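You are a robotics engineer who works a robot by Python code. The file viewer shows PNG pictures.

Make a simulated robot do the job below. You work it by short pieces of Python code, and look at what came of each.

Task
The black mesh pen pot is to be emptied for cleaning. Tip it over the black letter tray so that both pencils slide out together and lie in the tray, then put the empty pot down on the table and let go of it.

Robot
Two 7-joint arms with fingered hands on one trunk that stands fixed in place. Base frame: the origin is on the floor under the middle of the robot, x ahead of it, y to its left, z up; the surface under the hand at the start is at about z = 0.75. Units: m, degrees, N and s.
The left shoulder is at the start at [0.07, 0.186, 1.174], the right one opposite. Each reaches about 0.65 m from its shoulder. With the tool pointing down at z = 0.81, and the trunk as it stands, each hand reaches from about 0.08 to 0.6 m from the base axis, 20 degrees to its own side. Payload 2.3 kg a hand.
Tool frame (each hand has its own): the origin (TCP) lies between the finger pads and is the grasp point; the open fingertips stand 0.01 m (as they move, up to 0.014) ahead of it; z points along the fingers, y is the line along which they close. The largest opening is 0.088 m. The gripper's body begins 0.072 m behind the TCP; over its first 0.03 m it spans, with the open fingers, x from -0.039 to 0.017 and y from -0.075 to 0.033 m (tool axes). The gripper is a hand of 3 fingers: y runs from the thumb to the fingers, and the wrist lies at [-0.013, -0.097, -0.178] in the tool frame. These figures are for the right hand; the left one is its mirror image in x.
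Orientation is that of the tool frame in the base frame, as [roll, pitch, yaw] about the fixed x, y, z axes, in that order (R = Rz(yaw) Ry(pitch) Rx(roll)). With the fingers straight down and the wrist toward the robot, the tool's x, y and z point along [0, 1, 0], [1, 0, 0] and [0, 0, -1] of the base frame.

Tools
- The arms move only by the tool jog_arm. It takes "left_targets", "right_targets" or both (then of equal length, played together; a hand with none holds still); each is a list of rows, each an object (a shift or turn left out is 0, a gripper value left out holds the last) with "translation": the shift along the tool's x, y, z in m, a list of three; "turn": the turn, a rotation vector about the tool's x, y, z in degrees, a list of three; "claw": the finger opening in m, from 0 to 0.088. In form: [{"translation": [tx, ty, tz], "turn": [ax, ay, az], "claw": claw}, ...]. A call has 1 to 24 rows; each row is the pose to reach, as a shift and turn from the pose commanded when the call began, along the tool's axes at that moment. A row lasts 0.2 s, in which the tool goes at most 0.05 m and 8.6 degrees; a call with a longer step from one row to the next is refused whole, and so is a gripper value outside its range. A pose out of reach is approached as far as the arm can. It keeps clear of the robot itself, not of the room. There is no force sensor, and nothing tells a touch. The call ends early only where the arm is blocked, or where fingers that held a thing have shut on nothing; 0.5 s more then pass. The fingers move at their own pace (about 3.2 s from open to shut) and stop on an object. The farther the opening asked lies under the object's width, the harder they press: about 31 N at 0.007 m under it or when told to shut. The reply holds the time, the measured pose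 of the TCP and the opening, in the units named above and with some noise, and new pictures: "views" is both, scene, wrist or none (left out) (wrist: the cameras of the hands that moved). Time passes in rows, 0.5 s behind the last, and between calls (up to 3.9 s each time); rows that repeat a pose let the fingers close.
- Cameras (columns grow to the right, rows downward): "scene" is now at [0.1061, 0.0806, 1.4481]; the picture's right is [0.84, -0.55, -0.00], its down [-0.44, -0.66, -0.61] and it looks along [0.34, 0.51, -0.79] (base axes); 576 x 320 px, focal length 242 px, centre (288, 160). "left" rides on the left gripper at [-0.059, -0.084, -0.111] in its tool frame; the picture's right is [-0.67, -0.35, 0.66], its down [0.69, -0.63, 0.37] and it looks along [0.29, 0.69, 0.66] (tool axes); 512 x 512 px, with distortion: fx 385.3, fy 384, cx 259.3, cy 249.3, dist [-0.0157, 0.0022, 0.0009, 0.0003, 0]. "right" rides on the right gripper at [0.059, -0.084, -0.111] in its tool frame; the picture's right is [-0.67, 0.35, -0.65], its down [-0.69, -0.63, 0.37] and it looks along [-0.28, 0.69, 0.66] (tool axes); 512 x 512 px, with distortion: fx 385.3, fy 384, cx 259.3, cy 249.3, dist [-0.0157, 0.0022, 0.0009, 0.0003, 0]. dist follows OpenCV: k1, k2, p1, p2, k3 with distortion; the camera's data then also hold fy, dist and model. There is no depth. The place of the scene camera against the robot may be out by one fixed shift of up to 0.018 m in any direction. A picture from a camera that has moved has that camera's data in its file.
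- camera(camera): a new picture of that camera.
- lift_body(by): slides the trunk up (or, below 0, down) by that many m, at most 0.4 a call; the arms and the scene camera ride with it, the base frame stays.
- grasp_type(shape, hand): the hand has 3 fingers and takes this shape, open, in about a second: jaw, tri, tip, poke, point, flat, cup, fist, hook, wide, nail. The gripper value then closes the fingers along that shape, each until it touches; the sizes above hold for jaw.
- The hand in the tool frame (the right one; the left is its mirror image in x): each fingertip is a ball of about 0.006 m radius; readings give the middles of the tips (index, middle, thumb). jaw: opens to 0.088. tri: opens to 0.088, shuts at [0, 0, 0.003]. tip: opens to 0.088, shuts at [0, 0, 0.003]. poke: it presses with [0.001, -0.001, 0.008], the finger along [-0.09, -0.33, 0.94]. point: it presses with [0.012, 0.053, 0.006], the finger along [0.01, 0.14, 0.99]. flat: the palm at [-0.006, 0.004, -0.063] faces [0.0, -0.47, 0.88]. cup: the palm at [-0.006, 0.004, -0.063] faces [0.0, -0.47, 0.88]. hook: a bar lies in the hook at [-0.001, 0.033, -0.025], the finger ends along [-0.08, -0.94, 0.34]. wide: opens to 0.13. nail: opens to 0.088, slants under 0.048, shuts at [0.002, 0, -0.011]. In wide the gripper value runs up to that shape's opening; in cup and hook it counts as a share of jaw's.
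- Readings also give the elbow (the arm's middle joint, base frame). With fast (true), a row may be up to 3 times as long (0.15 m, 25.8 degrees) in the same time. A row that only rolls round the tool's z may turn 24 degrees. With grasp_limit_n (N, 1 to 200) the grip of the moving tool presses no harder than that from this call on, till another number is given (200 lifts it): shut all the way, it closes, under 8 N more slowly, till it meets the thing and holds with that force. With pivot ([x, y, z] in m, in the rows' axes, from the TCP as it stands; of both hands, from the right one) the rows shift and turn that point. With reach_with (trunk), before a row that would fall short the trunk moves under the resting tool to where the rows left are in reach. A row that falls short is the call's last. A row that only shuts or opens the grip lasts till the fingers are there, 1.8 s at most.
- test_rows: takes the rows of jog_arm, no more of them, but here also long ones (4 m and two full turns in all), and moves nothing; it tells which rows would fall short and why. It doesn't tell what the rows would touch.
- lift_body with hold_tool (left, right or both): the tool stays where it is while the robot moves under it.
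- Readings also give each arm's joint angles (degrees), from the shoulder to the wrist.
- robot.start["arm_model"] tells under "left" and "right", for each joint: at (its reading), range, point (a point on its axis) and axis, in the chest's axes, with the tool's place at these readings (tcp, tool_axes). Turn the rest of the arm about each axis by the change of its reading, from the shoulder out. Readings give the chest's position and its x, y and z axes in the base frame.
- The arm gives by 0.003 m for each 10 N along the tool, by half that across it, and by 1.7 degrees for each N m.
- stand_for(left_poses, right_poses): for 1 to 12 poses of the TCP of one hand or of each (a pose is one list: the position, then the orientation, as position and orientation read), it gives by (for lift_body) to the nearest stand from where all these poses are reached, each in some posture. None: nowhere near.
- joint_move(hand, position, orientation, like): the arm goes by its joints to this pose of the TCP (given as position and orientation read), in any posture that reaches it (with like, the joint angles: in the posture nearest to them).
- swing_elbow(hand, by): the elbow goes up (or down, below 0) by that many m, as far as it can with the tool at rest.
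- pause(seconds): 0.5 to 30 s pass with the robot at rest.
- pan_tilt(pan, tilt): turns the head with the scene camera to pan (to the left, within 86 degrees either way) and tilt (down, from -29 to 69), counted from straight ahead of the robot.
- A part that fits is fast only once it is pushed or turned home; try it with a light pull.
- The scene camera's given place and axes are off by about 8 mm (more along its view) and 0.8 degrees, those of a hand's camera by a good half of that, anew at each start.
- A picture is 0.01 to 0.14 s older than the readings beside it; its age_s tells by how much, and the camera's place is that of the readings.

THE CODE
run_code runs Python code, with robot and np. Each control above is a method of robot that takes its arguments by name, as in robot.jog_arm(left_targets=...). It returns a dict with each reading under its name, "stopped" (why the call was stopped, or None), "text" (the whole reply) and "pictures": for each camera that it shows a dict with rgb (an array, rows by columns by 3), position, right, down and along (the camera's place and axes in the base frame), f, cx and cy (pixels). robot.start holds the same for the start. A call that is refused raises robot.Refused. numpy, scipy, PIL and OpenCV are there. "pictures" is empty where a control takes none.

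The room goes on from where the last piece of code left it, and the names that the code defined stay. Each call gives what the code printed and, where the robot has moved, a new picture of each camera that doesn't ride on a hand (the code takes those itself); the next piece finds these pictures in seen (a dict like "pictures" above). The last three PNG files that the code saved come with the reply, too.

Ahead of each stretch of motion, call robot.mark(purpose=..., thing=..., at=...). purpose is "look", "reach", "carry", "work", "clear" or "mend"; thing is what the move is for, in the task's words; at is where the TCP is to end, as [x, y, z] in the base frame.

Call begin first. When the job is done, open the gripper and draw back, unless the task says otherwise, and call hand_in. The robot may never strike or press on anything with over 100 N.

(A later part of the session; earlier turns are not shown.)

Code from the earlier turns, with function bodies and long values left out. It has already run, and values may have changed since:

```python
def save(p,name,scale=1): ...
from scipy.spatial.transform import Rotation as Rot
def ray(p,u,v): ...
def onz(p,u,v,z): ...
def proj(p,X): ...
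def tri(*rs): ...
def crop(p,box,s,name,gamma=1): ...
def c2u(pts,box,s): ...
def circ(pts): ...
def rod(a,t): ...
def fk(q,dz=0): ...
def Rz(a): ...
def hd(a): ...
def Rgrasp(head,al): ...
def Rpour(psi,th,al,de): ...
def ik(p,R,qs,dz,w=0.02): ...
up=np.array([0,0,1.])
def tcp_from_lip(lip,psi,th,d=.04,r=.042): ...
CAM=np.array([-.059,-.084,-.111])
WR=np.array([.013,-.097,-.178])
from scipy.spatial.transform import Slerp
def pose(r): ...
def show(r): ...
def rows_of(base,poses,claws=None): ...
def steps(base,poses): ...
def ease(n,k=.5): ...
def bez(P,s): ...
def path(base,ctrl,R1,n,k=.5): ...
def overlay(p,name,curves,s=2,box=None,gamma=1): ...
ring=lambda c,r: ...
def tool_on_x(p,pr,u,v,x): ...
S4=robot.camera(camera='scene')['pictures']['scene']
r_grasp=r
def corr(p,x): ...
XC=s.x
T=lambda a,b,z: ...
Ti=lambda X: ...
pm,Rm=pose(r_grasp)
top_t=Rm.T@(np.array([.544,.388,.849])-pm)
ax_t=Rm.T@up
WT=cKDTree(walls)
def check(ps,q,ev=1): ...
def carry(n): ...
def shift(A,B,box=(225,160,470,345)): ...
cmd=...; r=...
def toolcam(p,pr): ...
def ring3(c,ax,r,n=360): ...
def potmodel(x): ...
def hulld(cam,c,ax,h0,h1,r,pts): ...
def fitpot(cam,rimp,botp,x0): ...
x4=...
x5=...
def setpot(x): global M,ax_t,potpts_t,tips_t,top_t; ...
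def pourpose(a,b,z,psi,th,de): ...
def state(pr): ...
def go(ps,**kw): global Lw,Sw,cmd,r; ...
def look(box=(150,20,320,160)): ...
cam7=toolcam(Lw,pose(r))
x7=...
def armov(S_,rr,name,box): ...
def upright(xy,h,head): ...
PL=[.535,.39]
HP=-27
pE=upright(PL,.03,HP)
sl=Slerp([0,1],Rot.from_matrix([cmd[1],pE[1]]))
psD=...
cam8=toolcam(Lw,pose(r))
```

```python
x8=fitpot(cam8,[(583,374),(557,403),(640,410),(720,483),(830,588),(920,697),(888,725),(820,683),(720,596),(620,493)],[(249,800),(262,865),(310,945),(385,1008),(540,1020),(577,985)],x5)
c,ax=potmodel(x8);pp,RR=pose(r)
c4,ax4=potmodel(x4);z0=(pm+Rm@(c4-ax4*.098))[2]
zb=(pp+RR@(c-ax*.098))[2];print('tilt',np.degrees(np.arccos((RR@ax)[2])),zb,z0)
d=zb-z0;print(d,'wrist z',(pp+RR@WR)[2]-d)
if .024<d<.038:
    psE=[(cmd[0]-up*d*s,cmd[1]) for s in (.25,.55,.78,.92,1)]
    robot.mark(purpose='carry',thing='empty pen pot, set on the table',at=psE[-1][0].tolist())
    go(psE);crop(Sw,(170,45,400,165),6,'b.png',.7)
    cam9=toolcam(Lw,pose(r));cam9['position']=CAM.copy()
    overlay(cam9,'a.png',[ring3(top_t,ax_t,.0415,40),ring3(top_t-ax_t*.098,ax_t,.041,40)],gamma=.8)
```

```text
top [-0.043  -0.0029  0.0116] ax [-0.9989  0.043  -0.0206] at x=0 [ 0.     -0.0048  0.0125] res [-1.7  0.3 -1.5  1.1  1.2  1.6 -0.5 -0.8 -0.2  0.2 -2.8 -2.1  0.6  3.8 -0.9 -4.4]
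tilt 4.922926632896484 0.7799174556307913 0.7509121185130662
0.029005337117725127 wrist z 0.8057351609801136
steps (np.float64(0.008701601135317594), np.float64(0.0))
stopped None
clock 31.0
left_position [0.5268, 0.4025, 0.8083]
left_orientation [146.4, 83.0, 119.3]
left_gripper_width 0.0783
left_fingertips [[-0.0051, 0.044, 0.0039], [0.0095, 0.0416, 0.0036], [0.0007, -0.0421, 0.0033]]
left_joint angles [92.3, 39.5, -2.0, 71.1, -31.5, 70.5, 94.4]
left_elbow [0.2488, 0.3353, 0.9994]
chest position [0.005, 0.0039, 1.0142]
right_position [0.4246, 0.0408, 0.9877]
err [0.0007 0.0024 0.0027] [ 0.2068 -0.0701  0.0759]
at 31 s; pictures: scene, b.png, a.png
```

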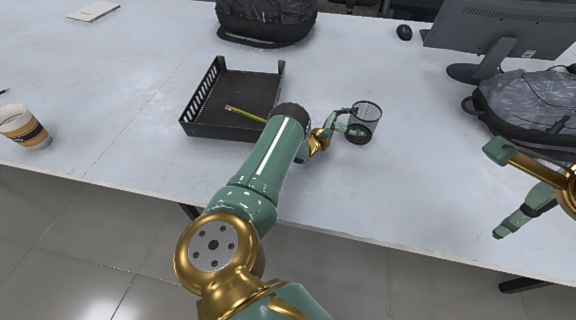

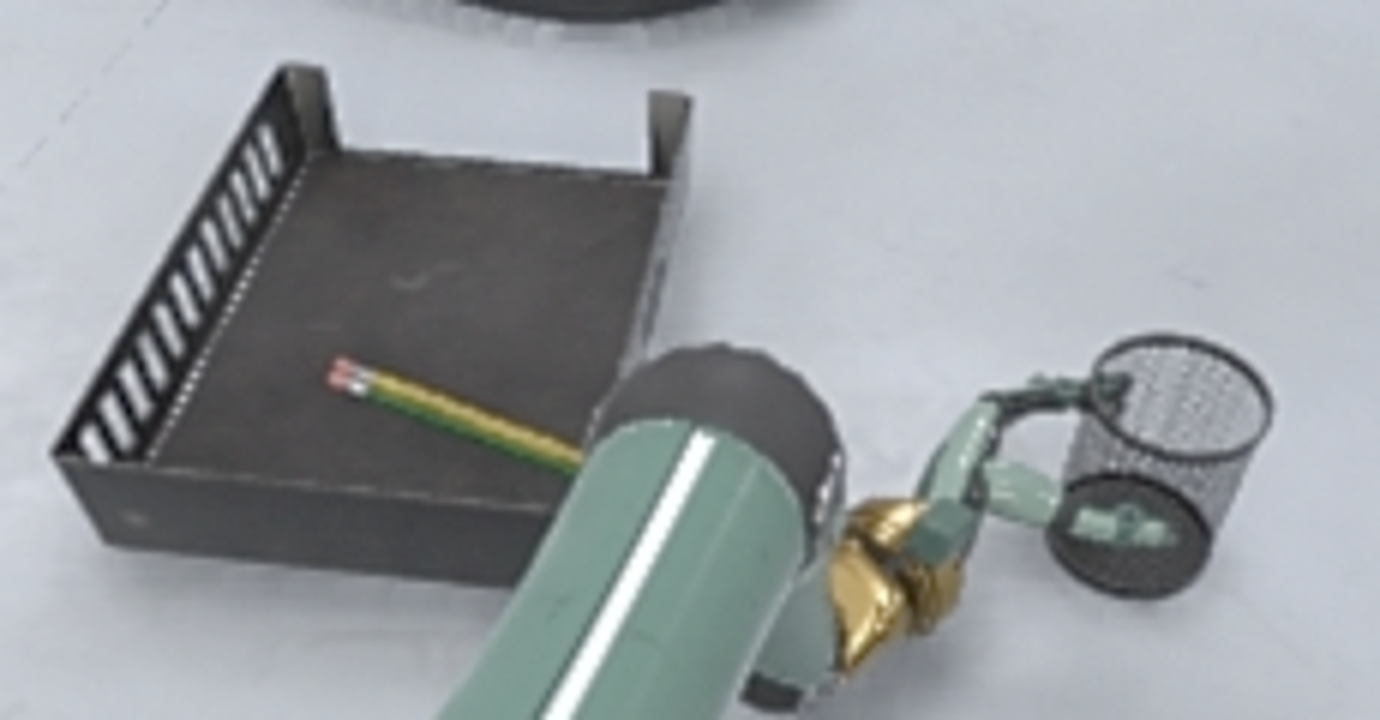

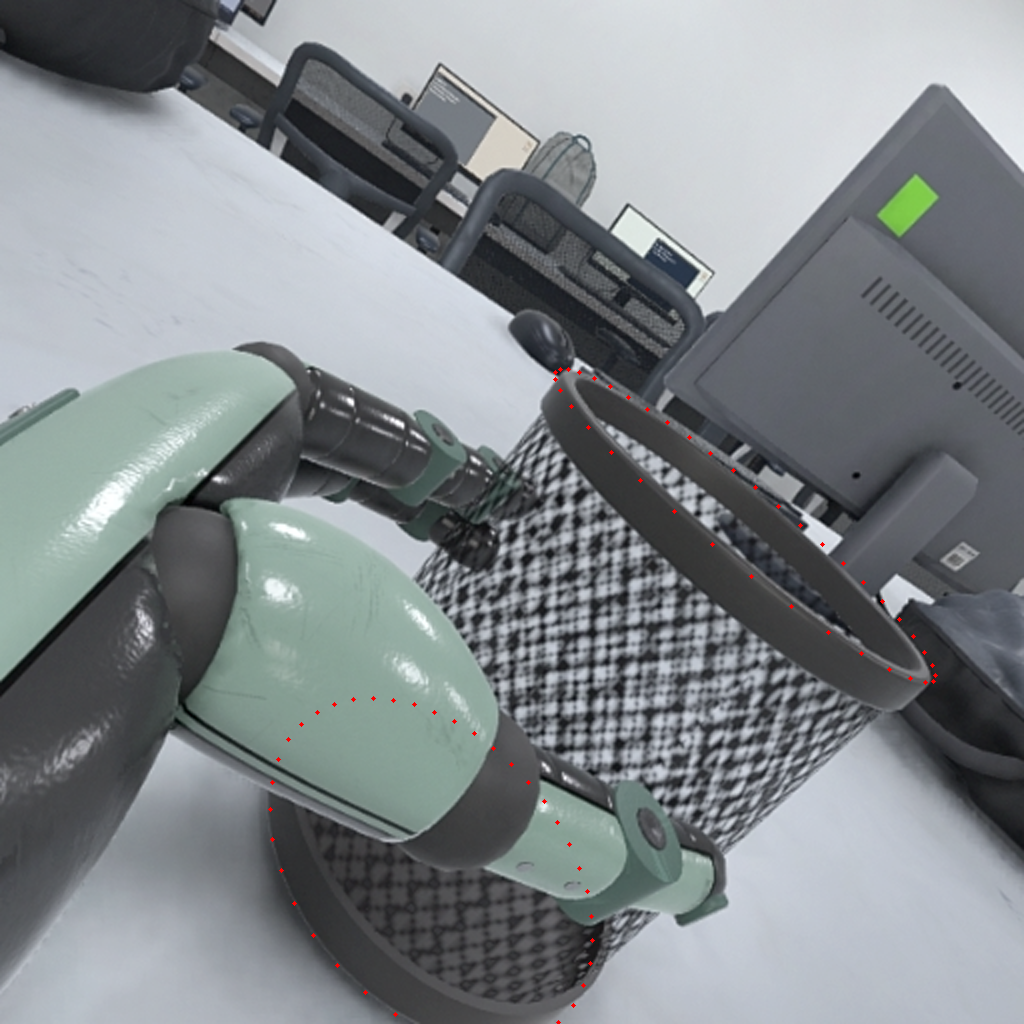

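```python
pF=cmd[0]+hd(160)*.09+up*.13
robot.mark(purpose='clear',thing='empty pen pot',at=pF.tolist())
r=robot.jog_arm(left_targets=[{'claw':.125}]);print(r['left_gripper_width'],r['stopped'])
if r['left_gripper_width']>.11:
    psF=path(cmd,[cmd[0]+hd(156)*.07+up*.025,pF],Rgrasp(HP,22),8,.6)
    print(min(WT.query(p+R@WR)[0] for p,R in psF))
    go(psF);crop(Sw,(170,45,400,165),6,'b.png',.7);save(Lw,'a.png',2)
```

```text
0.1247 None
0.0995973694913708
steps (np.float64(0.026379409232817796), np.float64(2.660653396446391))
stopped None
clock 35.0
left_position [0.441, 0.4302, 0.938]
left_orientation [179.8, 67.7, 152.9]
left_gripper_width 0.1252
left_fingertips [[-0.0046, 0.0684, -0.0096], [0.0078, 0.0676, -0.0084], [-0.0003, -0.0696, -0.0114]]
left_joint angles [147.6, 28.3, -47.1, 110.3, -50.6, 57.5, 103.4]
left_elbow [0.1857, 0.3101, 1.1678]
chest position [0.0042, 0.0029, 1.0145]
right_position [0.4246, 0.0407, 0.9877]
err [-0.0005 -0.0007  0.0024] [0.2036 0.2329 0.0852]
at 35 s; pictures: scene, b.png, a.png
```

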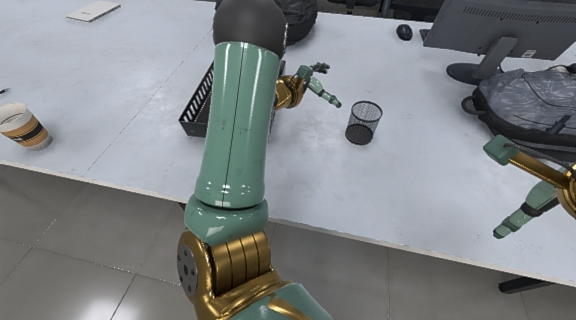

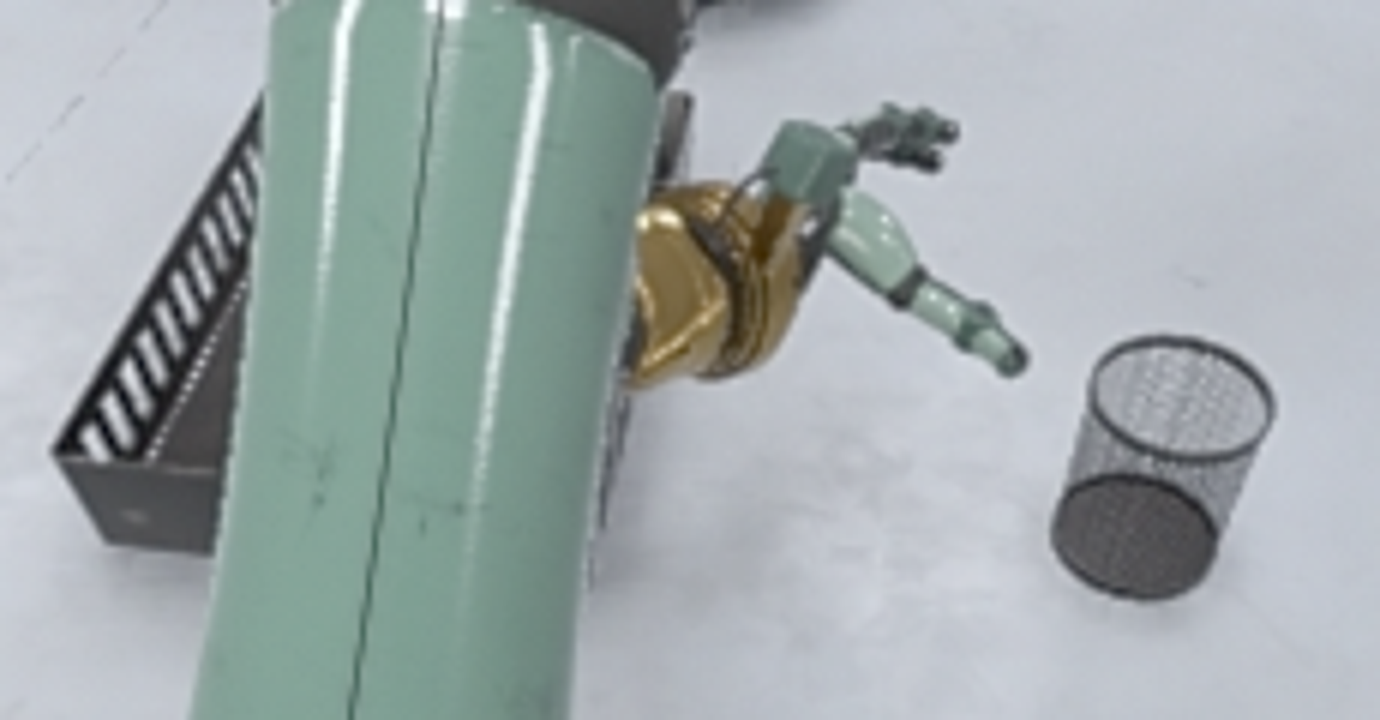

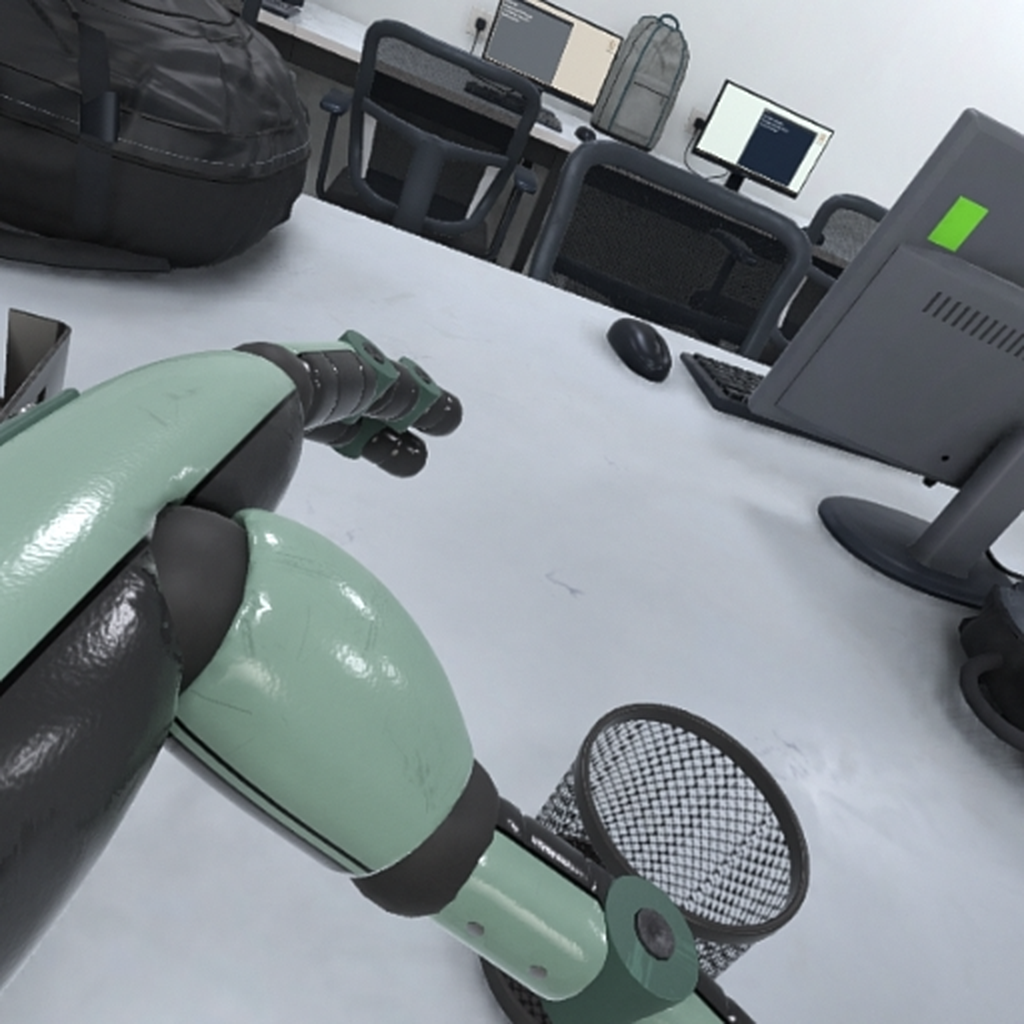

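```python
Sc=corr(Sw,XC)
for (u,v),(u2,v2) in [((335,361),(583,456)),((325,377),(577,470))]:
    a=Ti(onz(Sc,170+u/6-.5,45+v/6-.5,.757));b_=Ti(onz(Sc,170+u2/6-.5,45+v2/6-.5,.757));d=(b_-a)/np.linalg.norm(b_-a)
    print('eraser',a,'tip',a+.175*d)
print('pot',onz(Sc,170+1134/6-.5,45+537/6-.5,.753))
```

```text
eraser [0.1468 0.1713 0.757 ] tip [0.0852 0.0076 0.757 ]
eraser [0.1332 0.1729 0.757 ] tip [0.0747 0.008  0.757 ]
pot [0.5319 0.392  0.753 ]
at 35 s; pictures: none, as the robot has not moved
```

Request:
hand_in()

```text
Handed in.
```

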